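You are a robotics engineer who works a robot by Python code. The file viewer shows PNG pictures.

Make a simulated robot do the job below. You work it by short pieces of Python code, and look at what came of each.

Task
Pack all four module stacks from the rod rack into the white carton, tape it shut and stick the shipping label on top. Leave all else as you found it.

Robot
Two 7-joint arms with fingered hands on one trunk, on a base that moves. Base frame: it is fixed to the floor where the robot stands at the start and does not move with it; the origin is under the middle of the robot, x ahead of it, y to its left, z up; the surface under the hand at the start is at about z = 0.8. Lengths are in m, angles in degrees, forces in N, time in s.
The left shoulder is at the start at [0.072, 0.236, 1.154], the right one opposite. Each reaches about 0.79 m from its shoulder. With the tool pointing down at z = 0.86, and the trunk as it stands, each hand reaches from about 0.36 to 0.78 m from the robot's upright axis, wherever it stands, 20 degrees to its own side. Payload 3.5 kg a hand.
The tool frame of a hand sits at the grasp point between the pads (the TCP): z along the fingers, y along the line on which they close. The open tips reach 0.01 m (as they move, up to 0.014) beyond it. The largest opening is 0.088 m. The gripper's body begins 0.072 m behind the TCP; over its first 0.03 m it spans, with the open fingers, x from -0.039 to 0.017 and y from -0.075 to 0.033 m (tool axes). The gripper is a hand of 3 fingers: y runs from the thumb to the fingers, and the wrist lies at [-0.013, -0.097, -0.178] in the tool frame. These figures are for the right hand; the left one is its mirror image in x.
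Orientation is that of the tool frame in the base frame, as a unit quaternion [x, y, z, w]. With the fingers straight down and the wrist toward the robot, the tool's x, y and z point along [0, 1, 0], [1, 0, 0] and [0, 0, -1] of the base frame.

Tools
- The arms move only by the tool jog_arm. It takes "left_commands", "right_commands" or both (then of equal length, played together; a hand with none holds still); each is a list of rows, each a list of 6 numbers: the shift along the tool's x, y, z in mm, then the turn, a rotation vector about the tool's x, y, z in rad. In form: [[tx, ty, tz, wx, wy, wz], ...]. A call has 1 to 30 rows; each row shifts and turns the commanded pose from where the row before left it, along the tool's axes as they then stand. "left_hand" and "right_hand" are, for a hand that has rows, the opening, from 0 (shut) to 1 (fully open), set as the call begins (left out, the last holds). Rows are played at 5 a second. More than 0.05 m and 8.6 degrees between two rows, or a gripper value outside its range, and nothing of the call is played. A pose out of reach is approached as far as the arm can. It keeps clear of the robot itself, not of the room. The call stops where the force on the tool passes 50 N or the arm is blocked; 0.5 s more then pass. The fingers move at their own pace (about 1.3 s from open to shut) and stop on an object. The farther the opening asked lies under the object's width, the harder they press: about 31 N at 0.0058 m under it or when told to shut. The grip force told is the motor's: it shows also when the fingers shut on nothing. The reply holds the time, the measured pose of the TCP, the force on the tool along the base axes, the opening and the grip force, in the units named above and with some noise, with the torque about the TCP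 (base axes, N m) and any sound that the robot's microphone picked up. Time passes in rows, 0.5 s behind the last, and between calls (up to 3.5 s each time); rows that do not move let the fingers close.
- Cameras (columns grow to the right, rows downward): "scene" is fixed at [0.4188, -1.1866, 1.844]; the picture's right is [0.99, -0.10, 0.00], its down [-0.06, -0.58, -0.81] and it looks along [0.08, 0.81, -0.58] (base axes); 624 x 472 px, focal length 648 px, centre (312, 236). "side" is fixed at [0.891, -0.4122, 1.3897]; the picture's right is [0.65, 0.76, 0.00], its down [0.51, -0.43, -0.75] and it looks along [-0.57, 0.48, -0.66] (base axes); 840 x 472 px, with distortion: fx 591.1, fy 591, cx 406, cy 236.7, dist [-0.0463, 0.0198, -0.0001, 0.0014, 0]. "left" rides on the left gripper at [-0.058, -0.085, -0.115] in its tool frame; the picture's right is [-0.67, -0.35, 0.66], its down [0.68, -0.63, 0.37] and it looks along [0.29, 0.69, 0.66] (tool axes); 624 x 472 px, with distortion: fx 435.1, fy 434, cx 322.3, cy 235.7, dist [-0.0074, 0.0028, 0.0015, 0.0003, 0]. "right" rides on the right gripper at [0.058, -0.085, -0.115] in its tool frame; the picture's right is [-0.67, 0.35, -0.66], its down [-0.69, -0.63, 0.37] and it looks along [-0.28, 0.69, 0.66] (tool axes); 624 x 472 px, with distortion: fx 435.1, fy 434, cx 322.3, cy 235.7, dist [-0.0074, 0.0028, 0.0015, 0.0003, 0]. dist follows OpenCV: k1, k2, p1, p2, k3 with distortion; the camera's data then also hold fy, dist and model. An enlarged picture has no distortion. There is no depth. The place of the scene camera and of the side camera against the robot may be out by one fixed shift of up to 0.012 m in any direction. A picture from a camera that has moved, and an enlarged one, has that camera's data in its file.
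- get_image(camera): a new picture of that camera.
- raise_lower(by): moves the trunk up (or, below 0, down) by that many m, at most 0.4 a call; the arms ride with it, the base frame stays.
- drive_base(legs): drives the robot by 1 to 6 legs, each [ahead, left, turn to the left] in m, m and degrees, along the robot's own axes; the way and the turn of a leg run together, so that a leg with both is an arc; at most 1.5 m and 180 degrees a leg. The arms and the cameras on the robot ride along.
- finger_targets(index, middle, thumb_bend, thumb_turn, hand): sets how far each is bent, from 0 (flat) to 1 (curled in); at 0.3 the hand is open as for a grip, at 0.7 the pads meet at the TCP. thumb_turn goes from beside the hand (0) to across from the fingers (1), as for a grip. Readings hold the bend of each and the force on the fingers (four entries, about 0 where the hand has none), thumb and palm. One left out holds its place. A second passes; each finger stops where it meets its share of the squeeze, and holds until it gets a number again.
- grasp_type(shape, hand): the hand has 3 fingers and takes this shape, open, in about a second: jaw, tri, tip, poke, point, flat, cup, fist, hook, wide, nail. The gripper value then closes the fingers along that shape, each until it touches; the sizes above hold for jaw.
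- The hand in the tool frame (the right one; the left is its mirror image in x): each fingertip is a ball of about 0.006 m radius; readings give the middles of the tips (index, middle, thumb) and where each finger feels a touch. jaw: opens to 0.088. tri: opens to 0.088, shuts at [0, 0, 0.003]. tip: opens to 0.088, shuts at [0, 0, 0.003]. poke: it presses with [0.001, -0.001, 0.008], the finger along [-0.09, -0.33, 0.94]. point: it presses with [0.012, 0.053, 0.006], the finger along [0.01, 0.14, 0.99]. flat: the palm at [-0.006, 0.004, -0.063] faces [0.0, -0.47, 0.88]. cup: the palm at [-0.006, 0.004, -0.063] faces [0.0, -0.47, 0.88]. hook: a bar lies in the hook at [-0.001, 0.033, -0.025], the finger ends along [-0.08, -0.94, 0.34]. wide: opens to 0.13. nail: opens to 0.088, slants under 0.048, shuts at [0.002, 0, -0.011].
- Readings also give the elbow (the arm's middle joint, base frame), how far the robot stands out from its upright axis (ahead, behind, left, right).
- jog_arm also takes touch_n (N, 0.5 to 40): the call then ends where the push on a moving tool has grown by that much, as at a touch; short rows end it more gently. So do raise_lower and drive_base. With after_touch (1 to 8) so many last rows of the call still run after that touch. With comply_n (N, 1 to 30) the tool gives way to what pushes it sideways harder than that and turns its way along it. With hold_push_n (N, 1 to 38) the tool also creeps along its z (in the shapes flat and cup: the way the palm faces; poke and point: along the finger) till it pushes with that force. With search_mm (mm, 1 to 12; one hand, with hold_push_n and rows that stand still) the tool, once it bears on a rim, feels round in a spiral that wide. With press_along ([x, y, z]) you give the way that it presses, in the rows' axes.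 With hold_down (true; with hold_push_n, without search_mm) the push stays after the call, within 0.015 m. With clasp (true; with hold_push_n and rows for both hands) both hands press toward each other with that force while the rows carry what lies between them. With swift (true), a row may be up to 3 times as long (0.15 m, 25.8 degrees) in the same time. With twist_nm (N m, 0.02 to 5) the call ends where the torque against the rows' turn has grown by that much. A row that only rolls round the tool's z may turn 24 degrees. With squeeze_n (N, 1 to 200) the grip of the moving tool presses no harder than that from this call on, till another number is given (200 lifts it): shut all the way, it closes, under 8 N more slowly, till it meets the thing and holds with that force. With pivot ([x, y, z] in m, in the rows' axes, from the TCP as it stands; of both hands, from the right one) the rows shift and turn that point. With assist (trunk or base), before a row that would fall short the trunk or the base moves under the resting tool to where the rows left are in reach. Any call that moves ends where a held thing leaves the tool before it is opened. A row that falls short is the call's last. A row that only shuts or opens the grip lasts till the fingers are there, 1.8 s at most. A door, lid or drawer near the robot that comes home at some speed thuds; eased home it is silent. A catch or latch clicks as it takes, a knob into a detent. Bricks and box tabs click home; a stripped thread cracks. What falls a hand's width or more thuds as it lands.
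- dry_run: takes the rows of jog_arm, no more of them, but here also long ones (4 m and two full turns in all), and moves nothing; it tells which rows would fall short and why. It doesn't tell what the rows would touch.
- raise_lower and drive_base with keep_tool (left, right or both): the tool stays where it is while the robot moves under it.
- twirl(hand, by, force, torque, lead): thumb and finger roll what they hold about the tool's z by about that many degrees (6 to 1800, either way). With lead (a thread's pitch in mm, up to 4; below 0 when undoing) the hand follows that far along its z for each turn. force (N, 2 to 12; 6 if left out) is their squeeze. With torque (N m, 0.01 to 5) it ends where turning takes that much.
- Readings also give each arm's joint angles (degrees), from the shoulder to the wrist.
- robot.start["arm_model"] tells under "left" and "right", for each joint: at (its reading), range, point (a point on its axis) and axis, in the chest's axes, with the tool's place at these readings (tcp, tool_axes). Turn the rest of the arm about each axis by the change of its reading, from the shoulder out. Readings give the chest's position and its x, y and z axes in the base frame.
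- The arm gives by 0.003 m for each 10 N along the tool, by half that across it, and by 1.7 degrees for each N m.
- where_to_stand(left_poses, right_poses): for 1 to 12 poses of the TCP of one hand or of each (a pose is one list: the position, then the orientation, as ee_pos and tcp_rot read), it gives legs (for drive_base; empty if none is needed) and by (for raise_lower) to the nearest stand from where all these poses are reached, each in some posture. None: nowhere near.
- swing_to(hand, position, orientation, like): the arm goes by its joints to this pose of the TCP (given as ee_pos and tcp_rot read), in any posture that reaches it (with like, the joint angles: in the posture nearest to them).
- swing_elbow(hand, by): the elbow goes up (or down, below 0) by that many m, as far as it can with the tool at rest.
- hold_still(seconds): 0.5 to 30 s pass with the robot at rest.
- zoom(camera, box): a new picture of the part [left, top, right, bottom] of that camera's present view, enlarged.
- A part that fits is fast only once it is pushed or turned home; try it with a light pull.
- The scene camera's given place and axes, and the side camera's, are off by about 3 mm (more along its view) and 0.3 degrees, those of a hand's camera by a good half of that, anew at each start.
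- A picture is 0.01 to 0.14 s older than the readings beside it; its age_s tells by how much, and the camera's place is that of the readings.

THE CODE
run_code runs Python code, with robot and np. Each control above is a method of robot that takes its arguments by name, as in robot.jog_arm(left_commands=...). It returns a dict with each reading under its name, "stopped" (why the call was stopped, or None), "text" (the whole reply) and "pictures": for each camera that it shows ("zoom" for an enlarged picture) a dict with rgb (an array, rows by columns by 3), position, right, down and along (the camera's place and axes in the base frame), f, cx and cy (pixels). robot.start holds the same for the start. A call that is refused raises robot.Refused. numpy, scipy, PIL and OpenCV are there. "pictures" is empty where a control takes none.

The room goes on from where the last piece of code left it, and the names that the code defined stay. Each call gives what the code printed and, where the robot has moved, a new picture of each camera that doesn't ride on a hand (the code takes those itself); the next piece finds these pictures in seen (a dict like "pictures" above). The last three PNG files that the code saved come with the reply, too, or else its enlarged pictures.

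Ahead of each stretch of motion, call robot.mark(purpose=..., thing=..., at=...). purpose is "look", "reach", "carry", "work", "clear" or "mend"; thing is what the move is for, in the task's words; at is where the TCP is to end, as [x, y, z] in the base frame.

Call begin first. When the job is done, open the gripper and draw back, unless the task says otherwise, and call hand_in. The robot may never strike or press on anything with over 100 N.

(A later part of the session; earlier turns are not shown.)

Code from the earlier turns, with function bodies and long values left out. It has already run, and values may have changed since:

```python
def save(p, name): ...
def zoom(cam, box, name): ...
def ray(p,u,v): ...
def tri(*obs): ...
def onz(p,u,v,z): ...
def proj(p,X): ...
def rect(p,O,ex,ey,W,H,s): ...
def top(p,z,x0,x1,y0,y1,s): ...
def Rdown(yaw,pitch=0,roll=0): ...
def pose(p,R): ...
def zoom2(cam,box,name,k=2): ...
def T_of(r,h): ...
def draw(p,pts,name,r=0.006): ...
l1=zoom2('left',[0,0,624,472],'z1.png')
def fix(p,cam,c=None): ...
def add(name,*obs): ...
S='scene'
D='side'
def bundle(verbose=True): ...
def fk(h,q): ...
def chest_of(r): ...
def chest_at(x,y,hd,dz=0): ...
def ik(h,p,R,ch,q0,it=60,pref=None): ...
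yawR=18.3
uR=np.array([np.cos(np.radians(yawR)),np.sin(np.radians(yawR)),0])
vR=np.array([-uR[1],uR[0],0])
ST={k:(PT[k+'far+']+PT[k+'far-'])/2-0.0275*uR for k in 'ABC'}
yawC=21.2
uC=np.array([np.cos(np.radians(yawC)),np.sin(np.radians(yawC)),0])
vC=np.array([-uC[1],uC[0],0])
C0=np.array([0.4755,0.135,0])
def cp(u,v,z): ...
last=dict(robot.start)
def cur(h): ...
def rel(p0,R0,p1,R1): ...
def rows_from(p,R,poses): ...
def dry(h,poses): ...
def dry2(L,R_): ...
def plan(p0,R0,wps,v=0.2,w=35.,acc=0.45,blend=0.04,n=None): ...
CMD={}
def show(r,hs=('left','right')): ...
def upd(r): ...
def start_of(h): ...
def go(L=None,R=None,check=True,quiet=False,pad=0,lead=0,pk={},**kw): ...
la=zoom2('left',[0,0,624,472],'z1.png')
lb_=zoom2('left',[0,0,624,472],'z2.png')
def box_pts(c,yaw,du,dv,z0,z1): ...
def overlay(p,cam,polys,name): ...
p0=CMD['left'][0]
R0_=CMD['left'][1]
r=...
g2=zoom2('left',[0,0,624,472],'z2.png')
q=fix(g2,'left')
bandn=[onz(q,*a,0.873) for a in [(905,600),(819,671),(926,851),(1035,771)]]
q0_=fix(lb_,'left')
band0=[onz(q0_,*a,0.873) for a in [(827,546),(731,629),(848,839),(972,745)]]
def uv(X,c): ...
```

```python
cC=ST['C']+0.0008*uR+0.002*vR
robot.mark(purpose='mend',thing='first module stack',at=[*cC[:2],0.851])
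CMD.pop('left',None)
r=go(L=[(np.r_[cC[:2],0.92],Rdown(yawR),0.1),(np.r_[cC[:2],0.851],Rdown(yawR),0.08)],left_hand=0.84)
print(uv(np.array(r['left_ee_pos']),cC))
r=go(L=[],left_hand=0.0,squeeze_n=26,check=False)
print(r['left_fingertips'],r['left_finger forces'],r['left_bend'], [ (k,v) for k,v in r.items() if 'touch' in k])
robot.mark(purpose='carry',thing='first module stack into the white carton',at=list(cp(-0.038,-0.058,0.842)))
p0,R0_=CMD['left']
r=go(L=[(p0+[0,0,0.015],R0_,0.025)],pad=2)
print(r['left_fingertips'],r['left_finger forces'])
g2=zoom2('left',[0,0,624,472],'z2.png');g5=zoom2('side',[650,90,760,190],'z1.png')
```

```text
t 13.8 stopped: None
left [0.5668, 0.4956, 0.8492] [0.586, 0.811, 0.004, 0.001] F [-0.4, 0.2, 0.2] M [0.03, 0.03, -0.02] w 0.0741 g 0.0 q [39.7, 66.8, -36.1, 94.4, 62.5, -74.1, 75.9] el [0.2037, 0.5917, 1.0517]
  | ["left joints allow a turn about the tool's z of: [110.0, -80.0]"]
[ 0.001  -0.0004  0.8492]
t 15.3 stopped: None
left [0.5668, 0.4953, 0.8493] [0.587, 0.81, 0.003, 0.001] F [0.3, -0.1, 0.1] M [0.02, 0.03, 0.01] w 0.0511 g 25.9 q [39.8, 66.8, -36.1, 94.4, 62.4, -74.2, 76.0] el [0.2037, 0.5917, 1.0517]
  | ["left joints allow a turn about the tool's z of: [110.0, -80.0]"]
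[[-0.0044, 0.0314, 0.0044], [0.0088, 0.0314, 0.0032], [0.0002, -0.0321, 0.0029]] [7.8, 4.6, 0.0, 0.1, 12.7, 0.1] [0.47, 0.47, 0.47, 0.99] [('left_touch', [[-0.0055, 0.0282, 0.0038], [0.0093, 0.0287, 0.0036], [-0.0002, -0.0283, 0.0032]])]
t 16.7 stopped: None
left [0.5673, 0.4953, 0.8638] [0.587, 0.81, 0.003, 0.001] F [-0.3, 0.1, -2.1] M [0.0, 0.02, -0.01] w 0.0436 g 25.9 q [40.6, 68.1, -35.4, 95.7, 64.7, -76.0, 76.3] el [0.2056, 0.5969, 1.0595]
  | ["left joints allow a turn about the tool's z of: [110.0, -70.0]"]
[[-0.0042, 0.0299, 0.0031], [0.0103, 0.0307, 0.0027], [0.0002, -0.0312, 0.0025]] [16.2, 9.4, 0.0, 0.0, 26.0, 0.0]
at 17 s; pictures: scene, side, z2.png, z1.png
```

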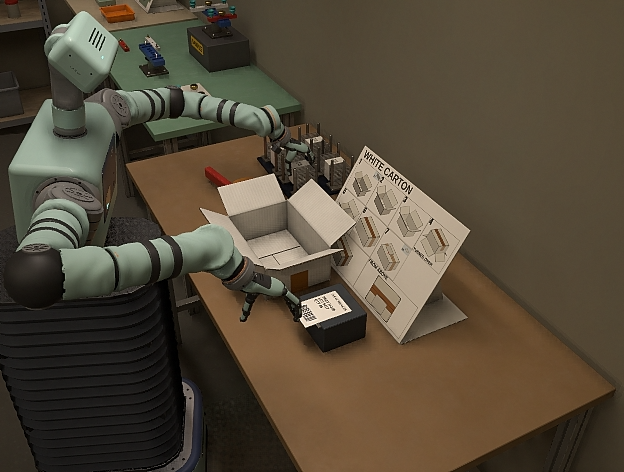

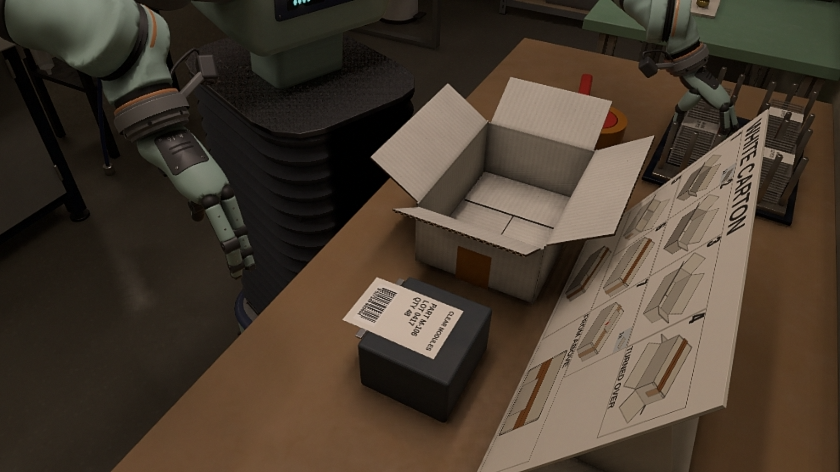

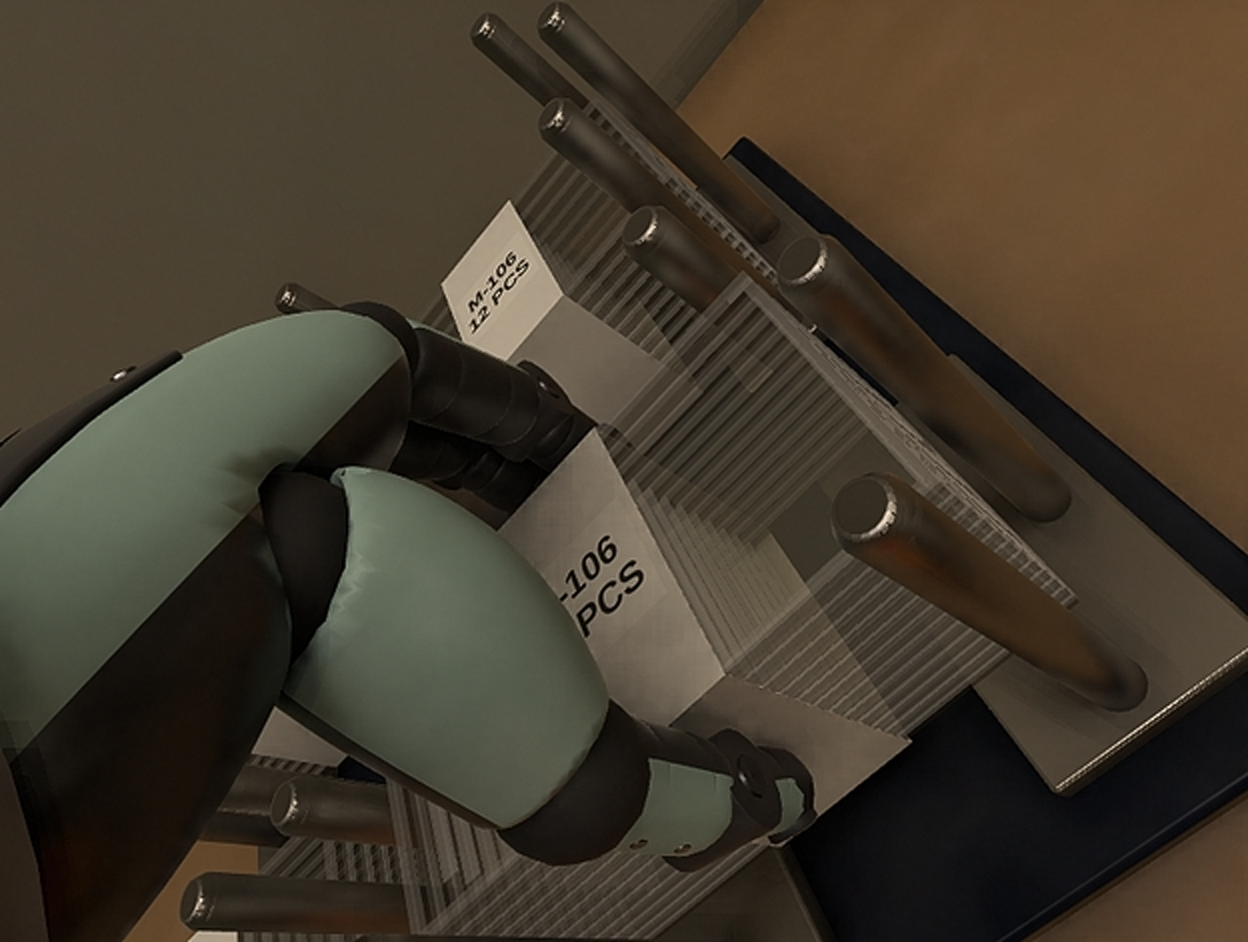

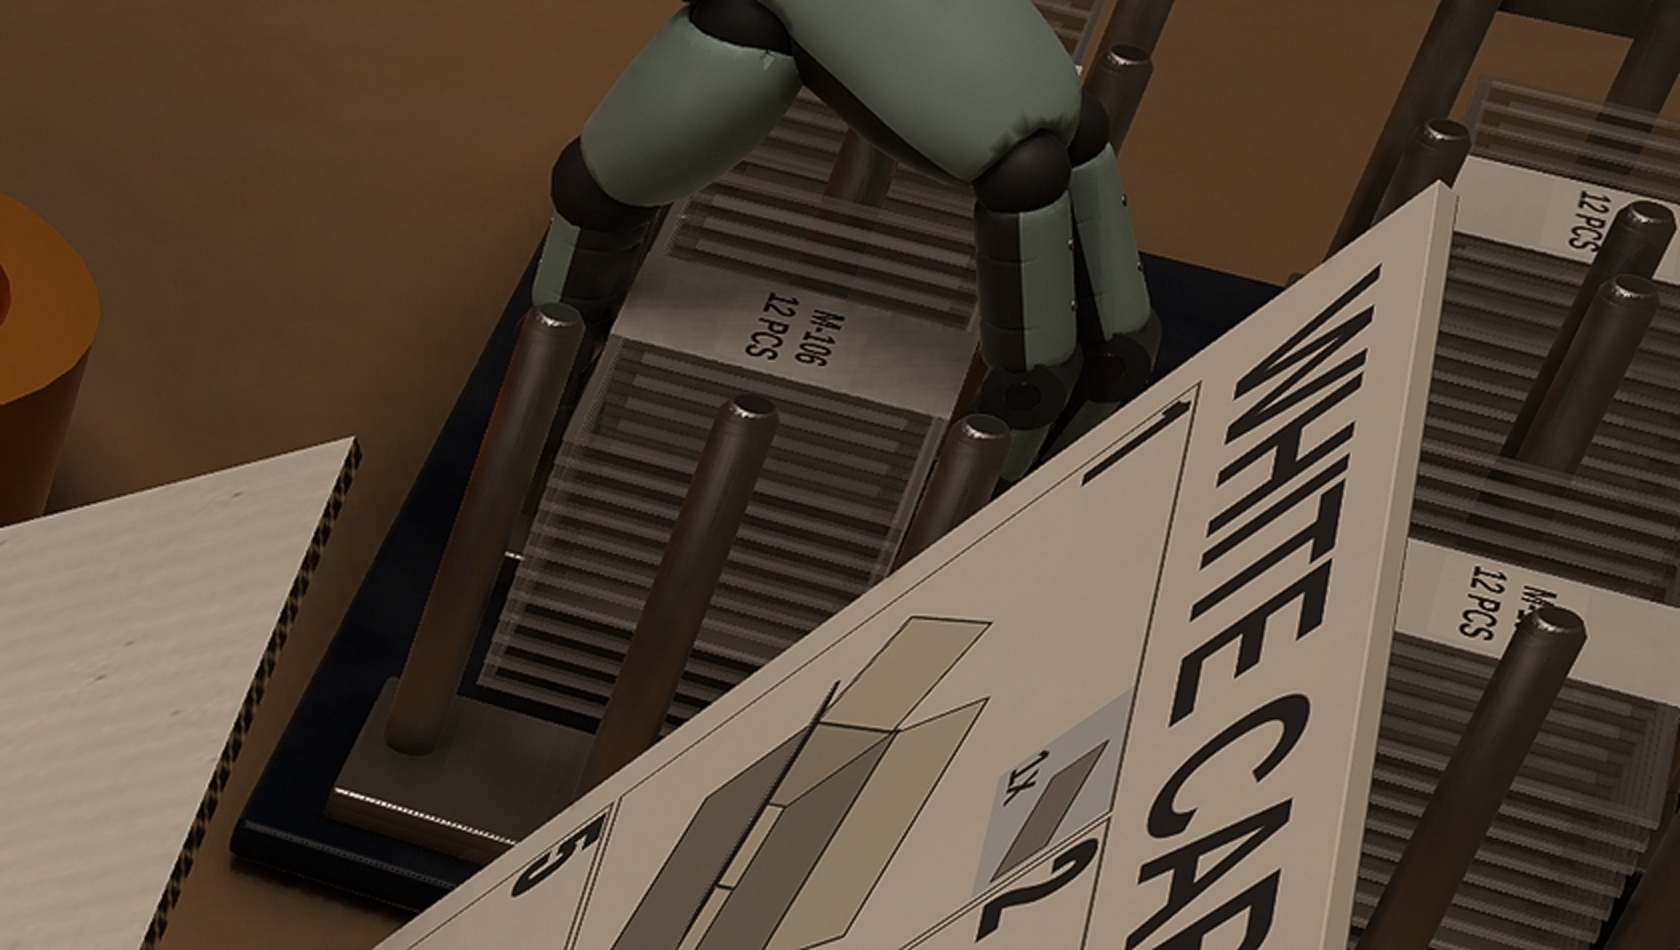

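```python
p0,R0_=CMD['left']
r=go(L=[(p0+[0,0,0.082],R0_,0.04)],touch_n=7)
print(r['left_fingertips'],r['left_finger forces'])
g2=zoom2('left',[0,0,624,472],'z2.png');g5=zoom2('side',[650,30,800,180],'z1.png'); g3=zoom2('scene',[250,90,350,190],'z3.png')
```

```text
t 20.4 stopped: None
left [0.5663, 0.4956, 0.9474] [0.587, 0.81, 0.003, 0.001] F [-0.7, 0.6, -0.6] M [-0.04, -0.01, 0.0] w 0.0432 g 25.7 q [46.9, 74.1, -32.5, 99.7, 77.0, -85.6, 77.7] el [0.2104, 0.6021, 1.0993]
  | ["left joints allow a turn about the tool's z of: [120.0, -70.0]"]
[[-0.0042, 0.0299, 0.0031], [0.0084, 0.03, 0.0029], [0.0002, -0.0312, 0.0025]] [16.4, 9.8, 0.1, 0.0, 26.1, 0.1]
at 20 s; pictures: scene, side, z2.png, z1.png, z3.png
```

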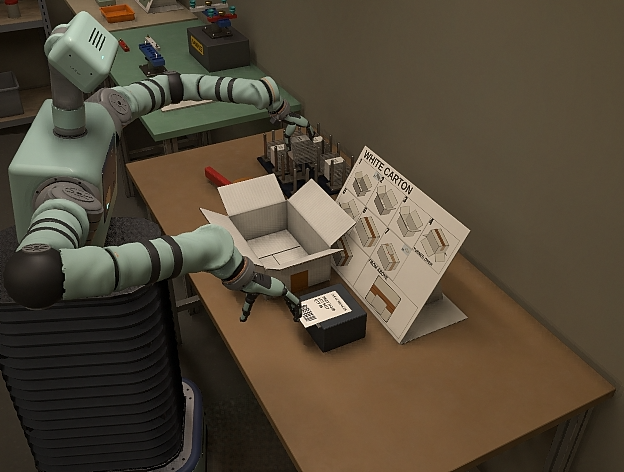

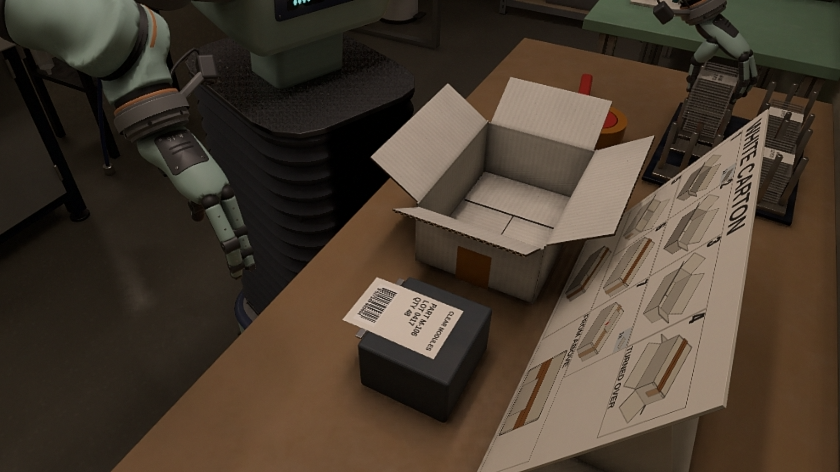

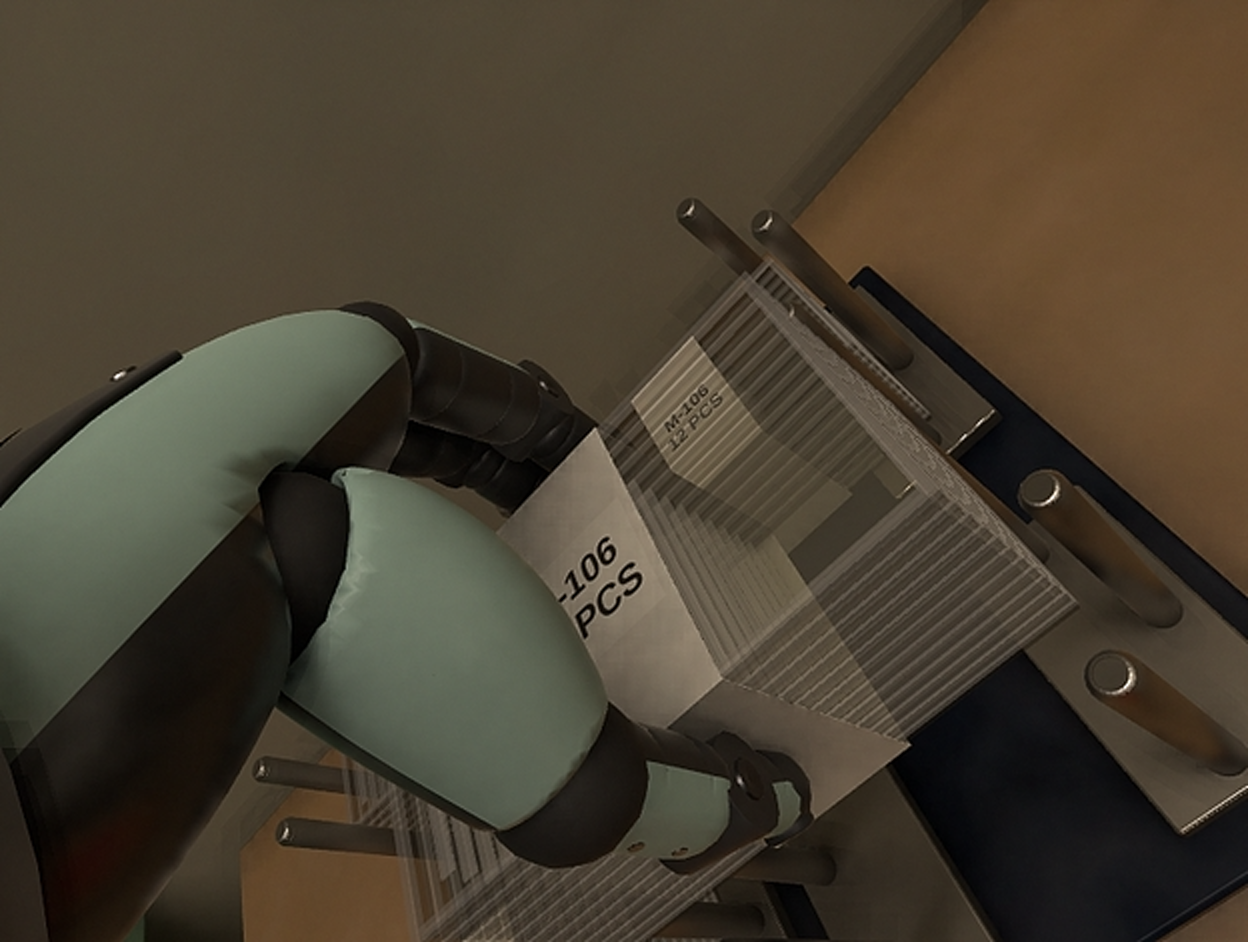

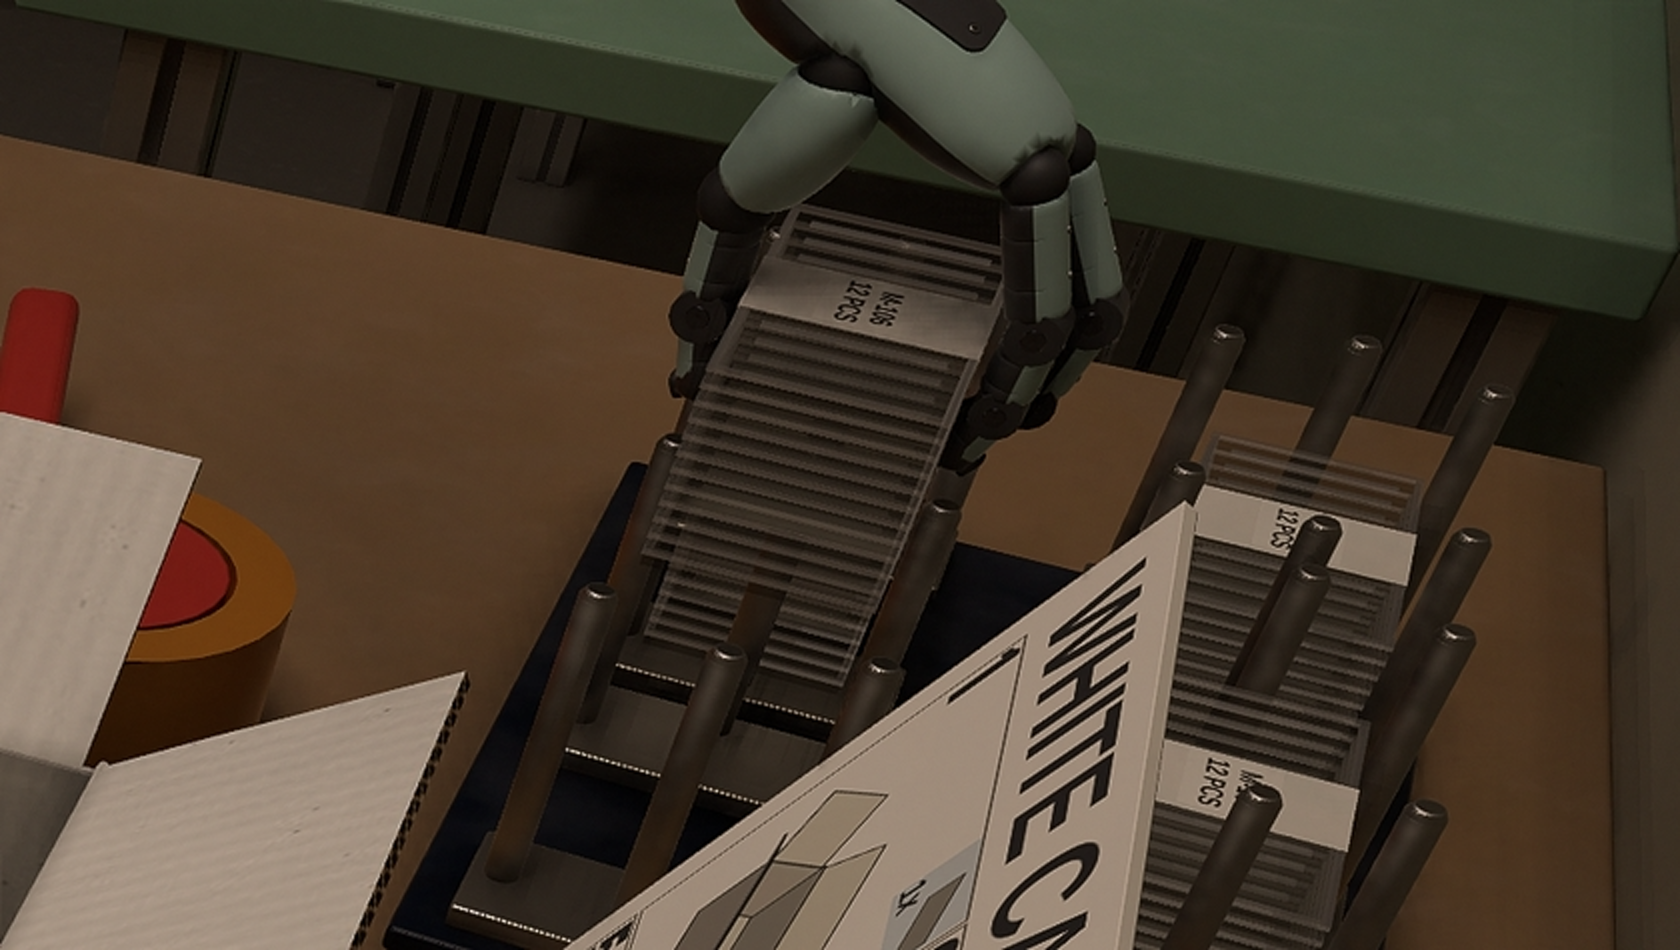

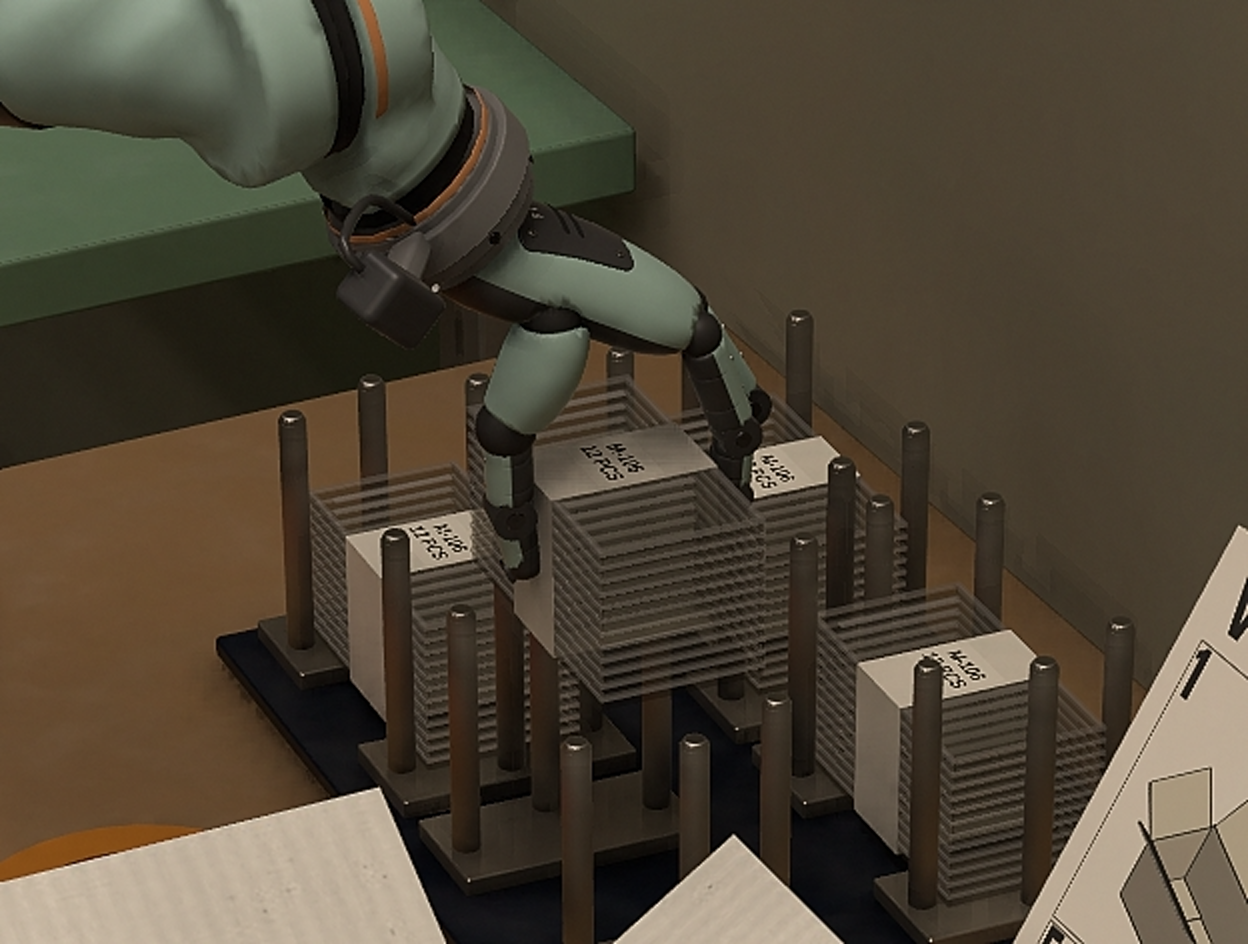

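```python
def onplane(p,u,v,P0,n):
    o,d=ray(p,u,v); return o+d*((P0-o)@n)/(d@n)
pL,RL=cur('left'); q=fix(g5,'side')
for n,a,x in [('thIP out',(668,316),0),('thTip out',(668,383),0),('thMCP out',(698,198),0),('midPIP out',(1130,322),0.012),('midPIP cap',(1097,323),0.006),('idxPIP cap',(1035,342),-0.018),('idxDIP cap',(993,413),-0.014),('band near-',(740,305),-0.016),('band far-',(979,359),-0.016),('bottom near',(641,555),-0.053),('bottom far',(893,615),-0.053)]:
    print(n,RL.T@(onplane(q,*a,pL+x*RL[:,0],RL[:,0])-pL))
for n,a,b in [('band near-',(740,305),(553,501)),('band far-',(979,359),(718,467))]:
    print(n,RL.T@(tri((q,*a),(fix(g3,S),*b))[0]-pL))
qq=fix(g2,'left')
for n,a,b in [('band near-',(722,679),(740,305)),('band far-',(597,428),(979,359)),('bot near',(1080,604),(641,555))]:
    X,e=tri((qq,*a),(q,*b)); print(n,RL.T@(X-pL),e)
p0,R0_=CMD['left']
r=go(L=[(p0+[-0.005,-0.03,0.055],R0_,0.2,0.03),(cp(-0.025,-0.035,1.005),Rdown(yawC),0.2,0.04),(cp(-0.036,-0.056,0.945),Rdown(yawC),0.12)])
g1=zoom2('side',[380,20,670,280],'z1.png'); g2=zoom2('left',[0,0,624,472],'z2.png'); g3=zoom2('scene',[190,140,360,300],'z3.png')
```

```text
thIP out [-0.     -0.0459 -0.0101]
thTip out [ 0.     -0.0408  0.007 ]
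thMCP out [-0.     -0.0481 -0.041 ]
midPIP out [ 0.012   0.0528 -0.0287]
midPIP cap [ 0.006   0.0461 -0.0293]
idxPIP cap [-0.018   0.0348 -0.0318]
idxDIP cap [-0.014   0.0322 -0.0108]
band near- [-0.016  -0.0297 -0.024 ]
band far- [-0.016   0.0249 -0.0239]
bottom near [-0.053  -0.03    0.0273]
bottom far [-0.053   0.0284  0.0263]
band near- [-0.0173 -0.0297 -0.0246]
band far- [-0.0178  0.0249 -0.0246]
band near- [-0.0134 -0.0294 -0.0233] [0.0007 0.0007]
band far- [-0.0146  0.0253 -0.024 ] [0.0008 0.0008]
bot near [-0.0512 -0.0298  0.028 ] [0.0004 0.0004]
t 24.6 stopped: None
left [0.4634, 0.0697, 0.9439] [0.565, 0.825, 0.002, 0.0] F [-0.2, -0.3, -1.7] M [0.04, -0.02, -0.01] w 0.0431 g 26.4 q [93.9, 24.1, -77.5, 103.7, 101.4, -130.9, 164.5] el [0.3744, 0.3318, 1.1452]
  | ["left joints allow a turn about the tool's z of: [190.0, -30.0]"]
at 25 s; pictures: scene, side, z1.png, z2.png, z3.png
```

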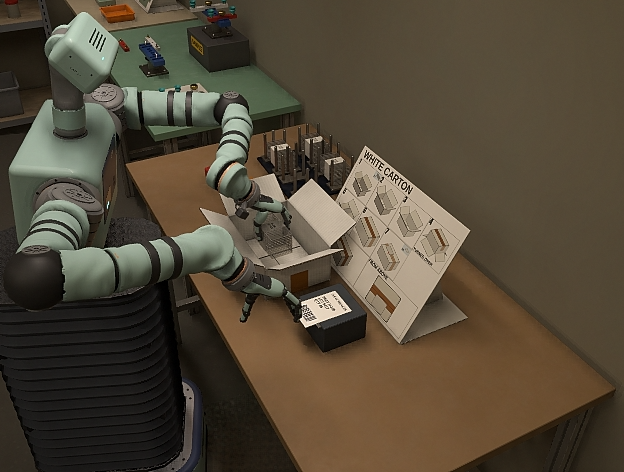

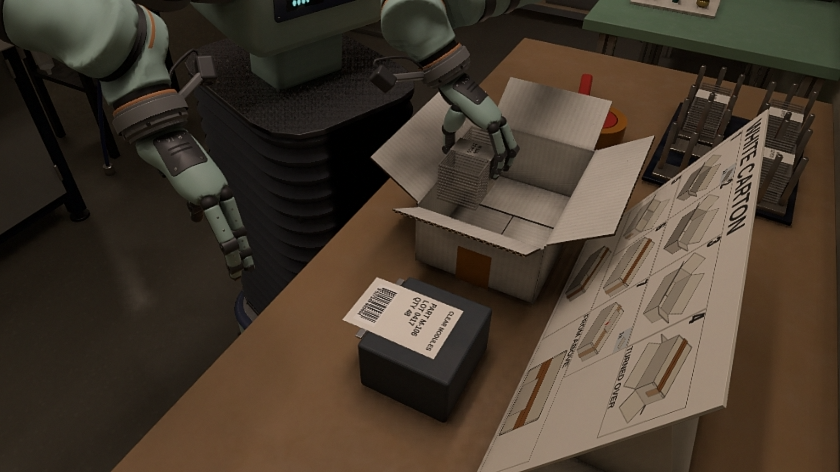

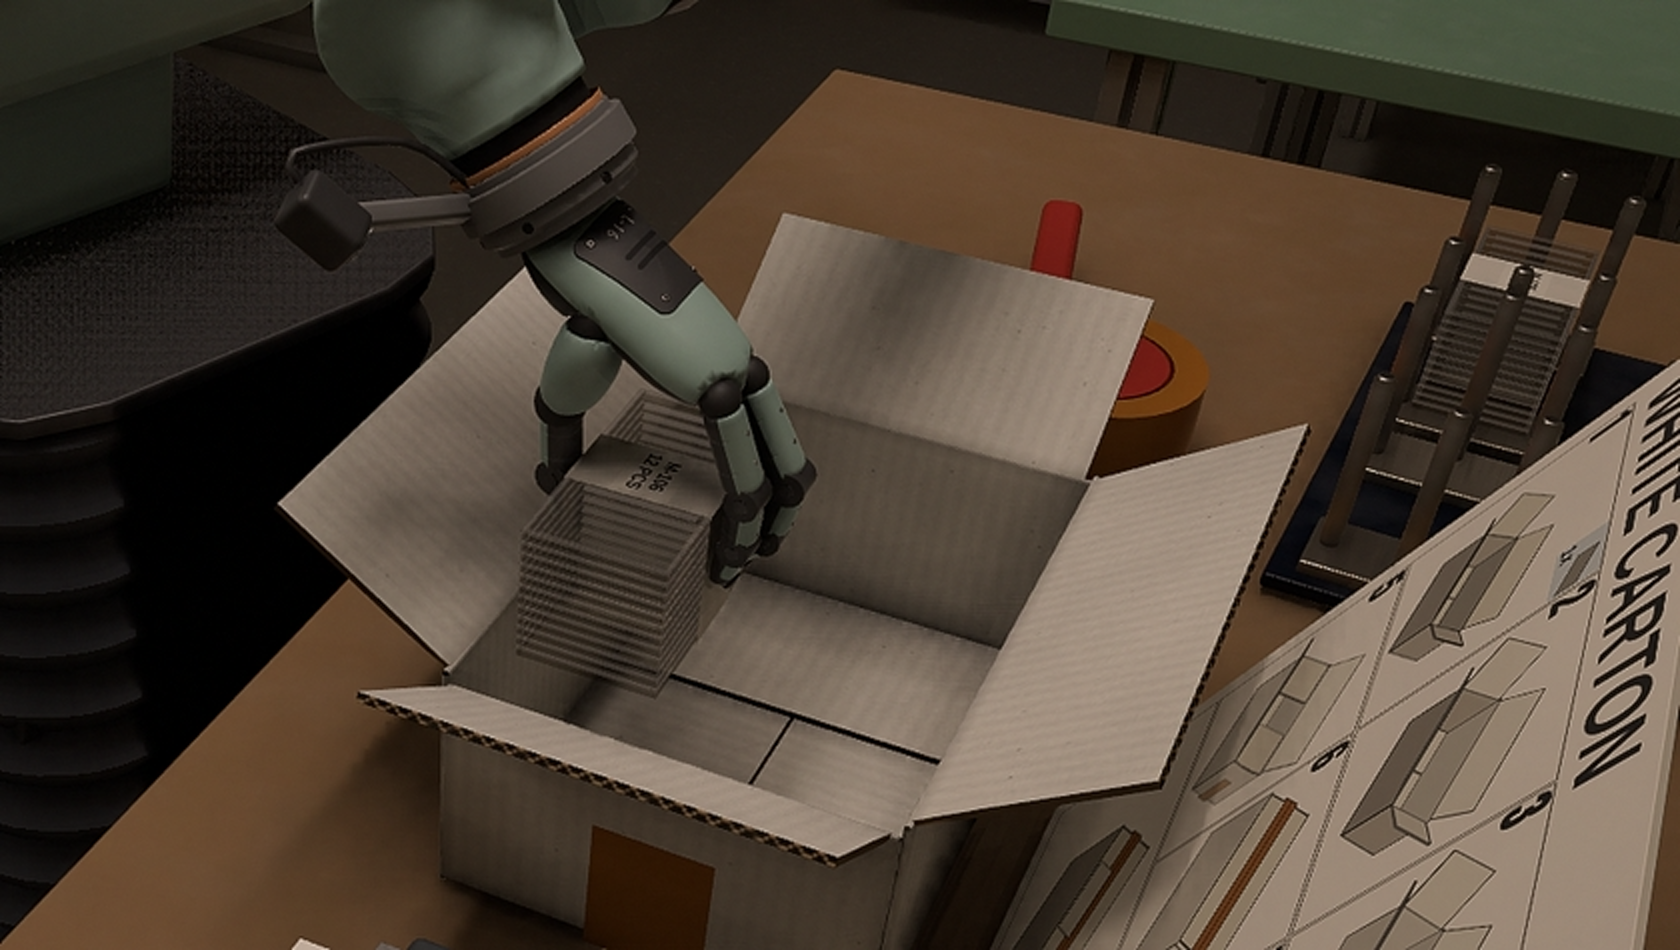

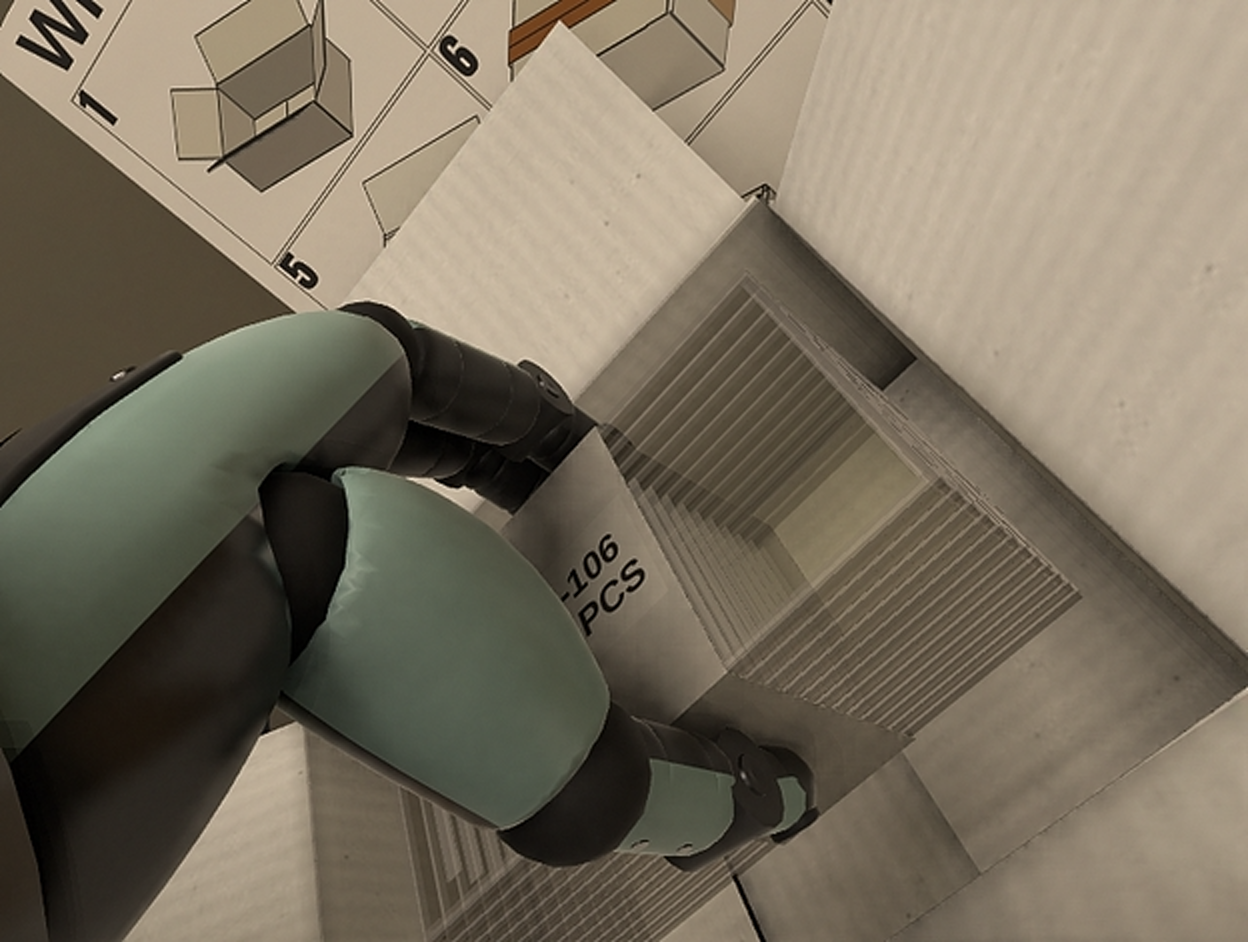

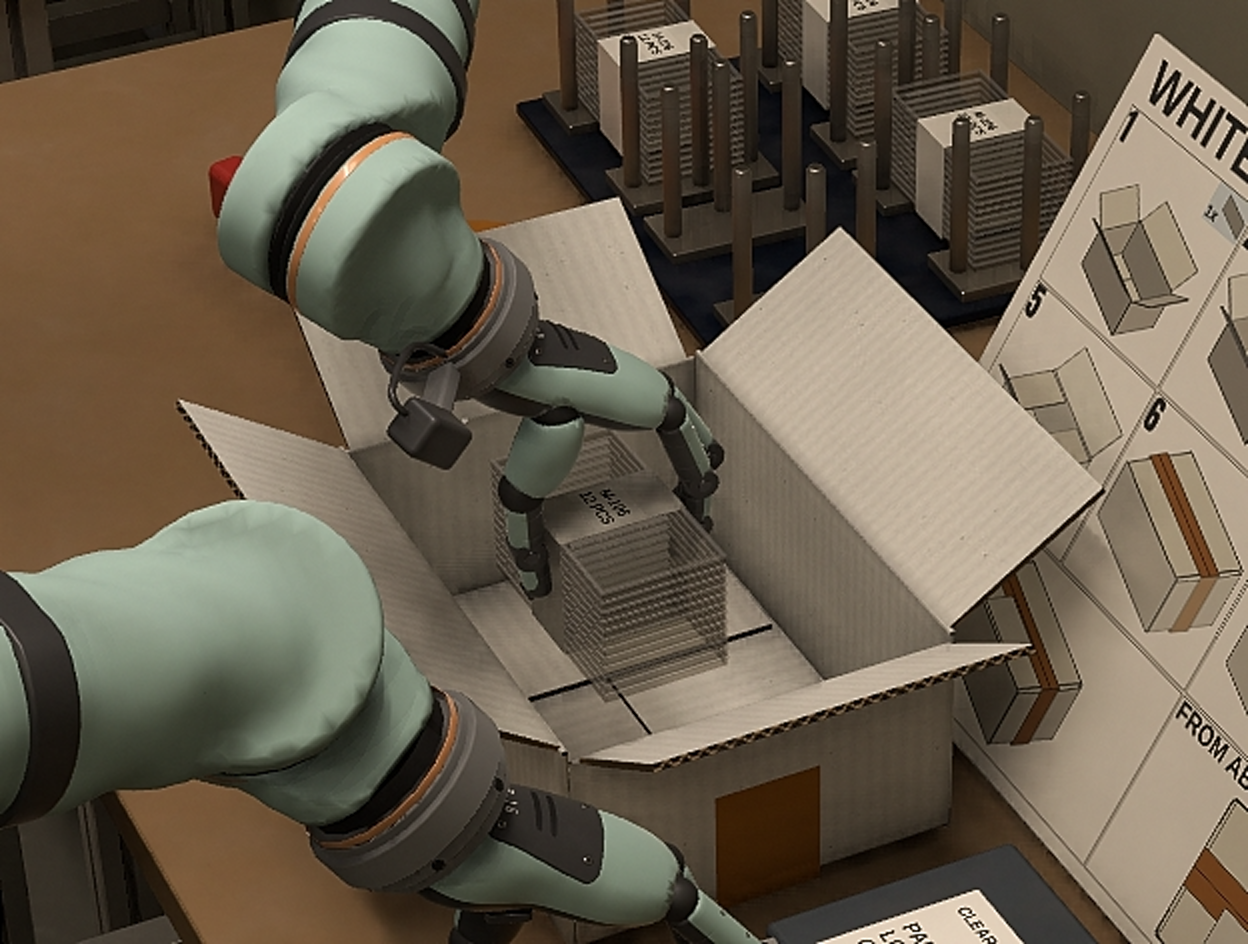

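```python
def cuv(X): X=np.array(X); return np.array([(X-C0)@uC,(X-C0)@vC,X[2]])
qq=fix(g2,'left'); qs=fix(g3,S); qd=fix(g1,D)
print('tcp',cuv(last['left_ee_pos']))
for n,a,z in [('near rim',(981,873),0.905),('near rim',(1247,688),0.905),('far rim',(750,205),0.905),('far rim',(582,393),0.905),('right rim',(775,205),0.902),('right rim',(1247,655),0.902),('floor corner',(918,360),0.809),('right floor',(1240,682),0.809),('flap edge',(907,760),0.809)]:
    print(n,cuv(onz(qq,*a,z)))
print('floor corner FR',cuv(tri((qq,918,360),(fix(l1,'left'),1067,344))[0]))
print('floor corner FL',cuv(tri((qs,695,529),(fix(la,'left'),965,686))[0]))
print('floor corner NL',cuv(onz(qd,690,558,0.809)), cuv(onz(qd,620,657,0.809)))
print('top NL',cuv(tri((qs,347,450),(qd,703,373))[0]))
for n,a,b in [('bot near',(608,703),(517,655)),('bot far',(727,664),(655,697)),('top near',(604,601),(524,529)),('top far',(725,561),(672,571))]:
    print(n,cuv(tri((qs,*a),(qd,*b))[0]))
```

```text
tcp [-0.0349 -0.0565  0.9439]
near rim [-0.0866 -0.0652  0.905 ]
near rim [-0.0868 -0.1154  0.905 ]
far rim [ 0.085  -0.1156  0.905 ]
far rim [ 0.0836 -0.0409  0.905 ]
right rim [ 0.0803 -0.1203  0.902 ]
right rim [-0.0824 -0.1189  0.902 ]
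floor corner [ 0.0796 -0.1183  0.809 ]
right floor [-0.0613 -0.116   0.809 ]
flap edge [-0.0277 -0.0345  0.809 ]
floor corner FR [ 0.0827 -0.1186  0.8062]
floor corner FL [0.0818 0.1187 0.8082]
floor corner NL [-0.0815  0.1179  0.809 ] [-0.0795  0.0343  0.809 ]
top NL [-0.0846  0.1167  0.9058]
bot near [-0.0631 -0.1097  0.9145]
bot far [-0.0103 -0.1084  0.9146]
top near [-0.0633 -0.1096  0.9664]
top far [-0.0099 -0.1067  0.9657]
at 25 s; pictures: none, as the robot has not moved
```

```python
off=np.array(last['left_ee_pos'])-CMD['left'][0]; print(off)
Rp=Rdown(yawC)
r=go(L=[(cp(-0.0365,-0.059,0.925)-off,Rp,0.06),(cp(-0.0365,-0.059,0.858)-off,Rp,0.08)])
r=go(L=[(cp(-0.0365,-0.059,0.832)-off,Rp,0.02)],touch_n=3)
print(cuv(r['left_ee_pos']), r['left_finger forces'], r.get('left_touch'))
g1=zoom2('side',[380,50,670,280],'z1.png'); g2=zoom2('left',[0,0,624,472],'z2.png'); g3=zoom2('scene',[190,140,360,300],'z3.png')
```

```text
[ 0.0012 -0.0001 -0.0011]
t 26.4 stopped: None
left [0.4619, 0.0699, 0.8567] [0.565, 0.825, 0.002, -0.001] F [0.0, -0.9, -0.3] M [0.02, -0.02, 0.02] w 0.0431 g 25.8 q [83.1, 19.9, -81.5, 98.5, 85.2, -124.5, 160.0] el [0.3687, 0.3342, 1.0783]
  | ["left joints allow a turn about the tool's z of: [340.0, -10.0]"]
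t 28.3 stopped: stopped in row 7 (left hand): the force on the tool changed by as much as was asked; the commanded pose now lies on the row's line, as far along as the tool got
left [0.4627, 0.0679, 0.8381] [0.564, 0.826, 0.002, 0.0] F [-0.5, 0.6, 0.7] M [0.03, 0.0, 0.0] w 0.043 g 26.4 q [81.2, 18.6, -82.6, 96.6, 81.8, -122.4, 158.8] el [0.3635, 0.328, 1.0685]
  | ["left joints allow a turn about the tool's z of: [90.0, -10.0]", "stopped in row 7 (left hand): the force on the tool changed by as much as was asked; the commanded pose now lies on the row's line, as far along as the tool got"]
[-0.0362 -0.0579  0.8381] [16.4, 9.6, 0.1, 0.0, 26.1, 0.1] [[-0.0055, 0.0283, 0.0026], [0.0098, 0.0283, 0.0038], [0.001, -0.028, 0.0026]]
at 28 s; pictures: scene, side, z1.png, z2.png, z3.png
```

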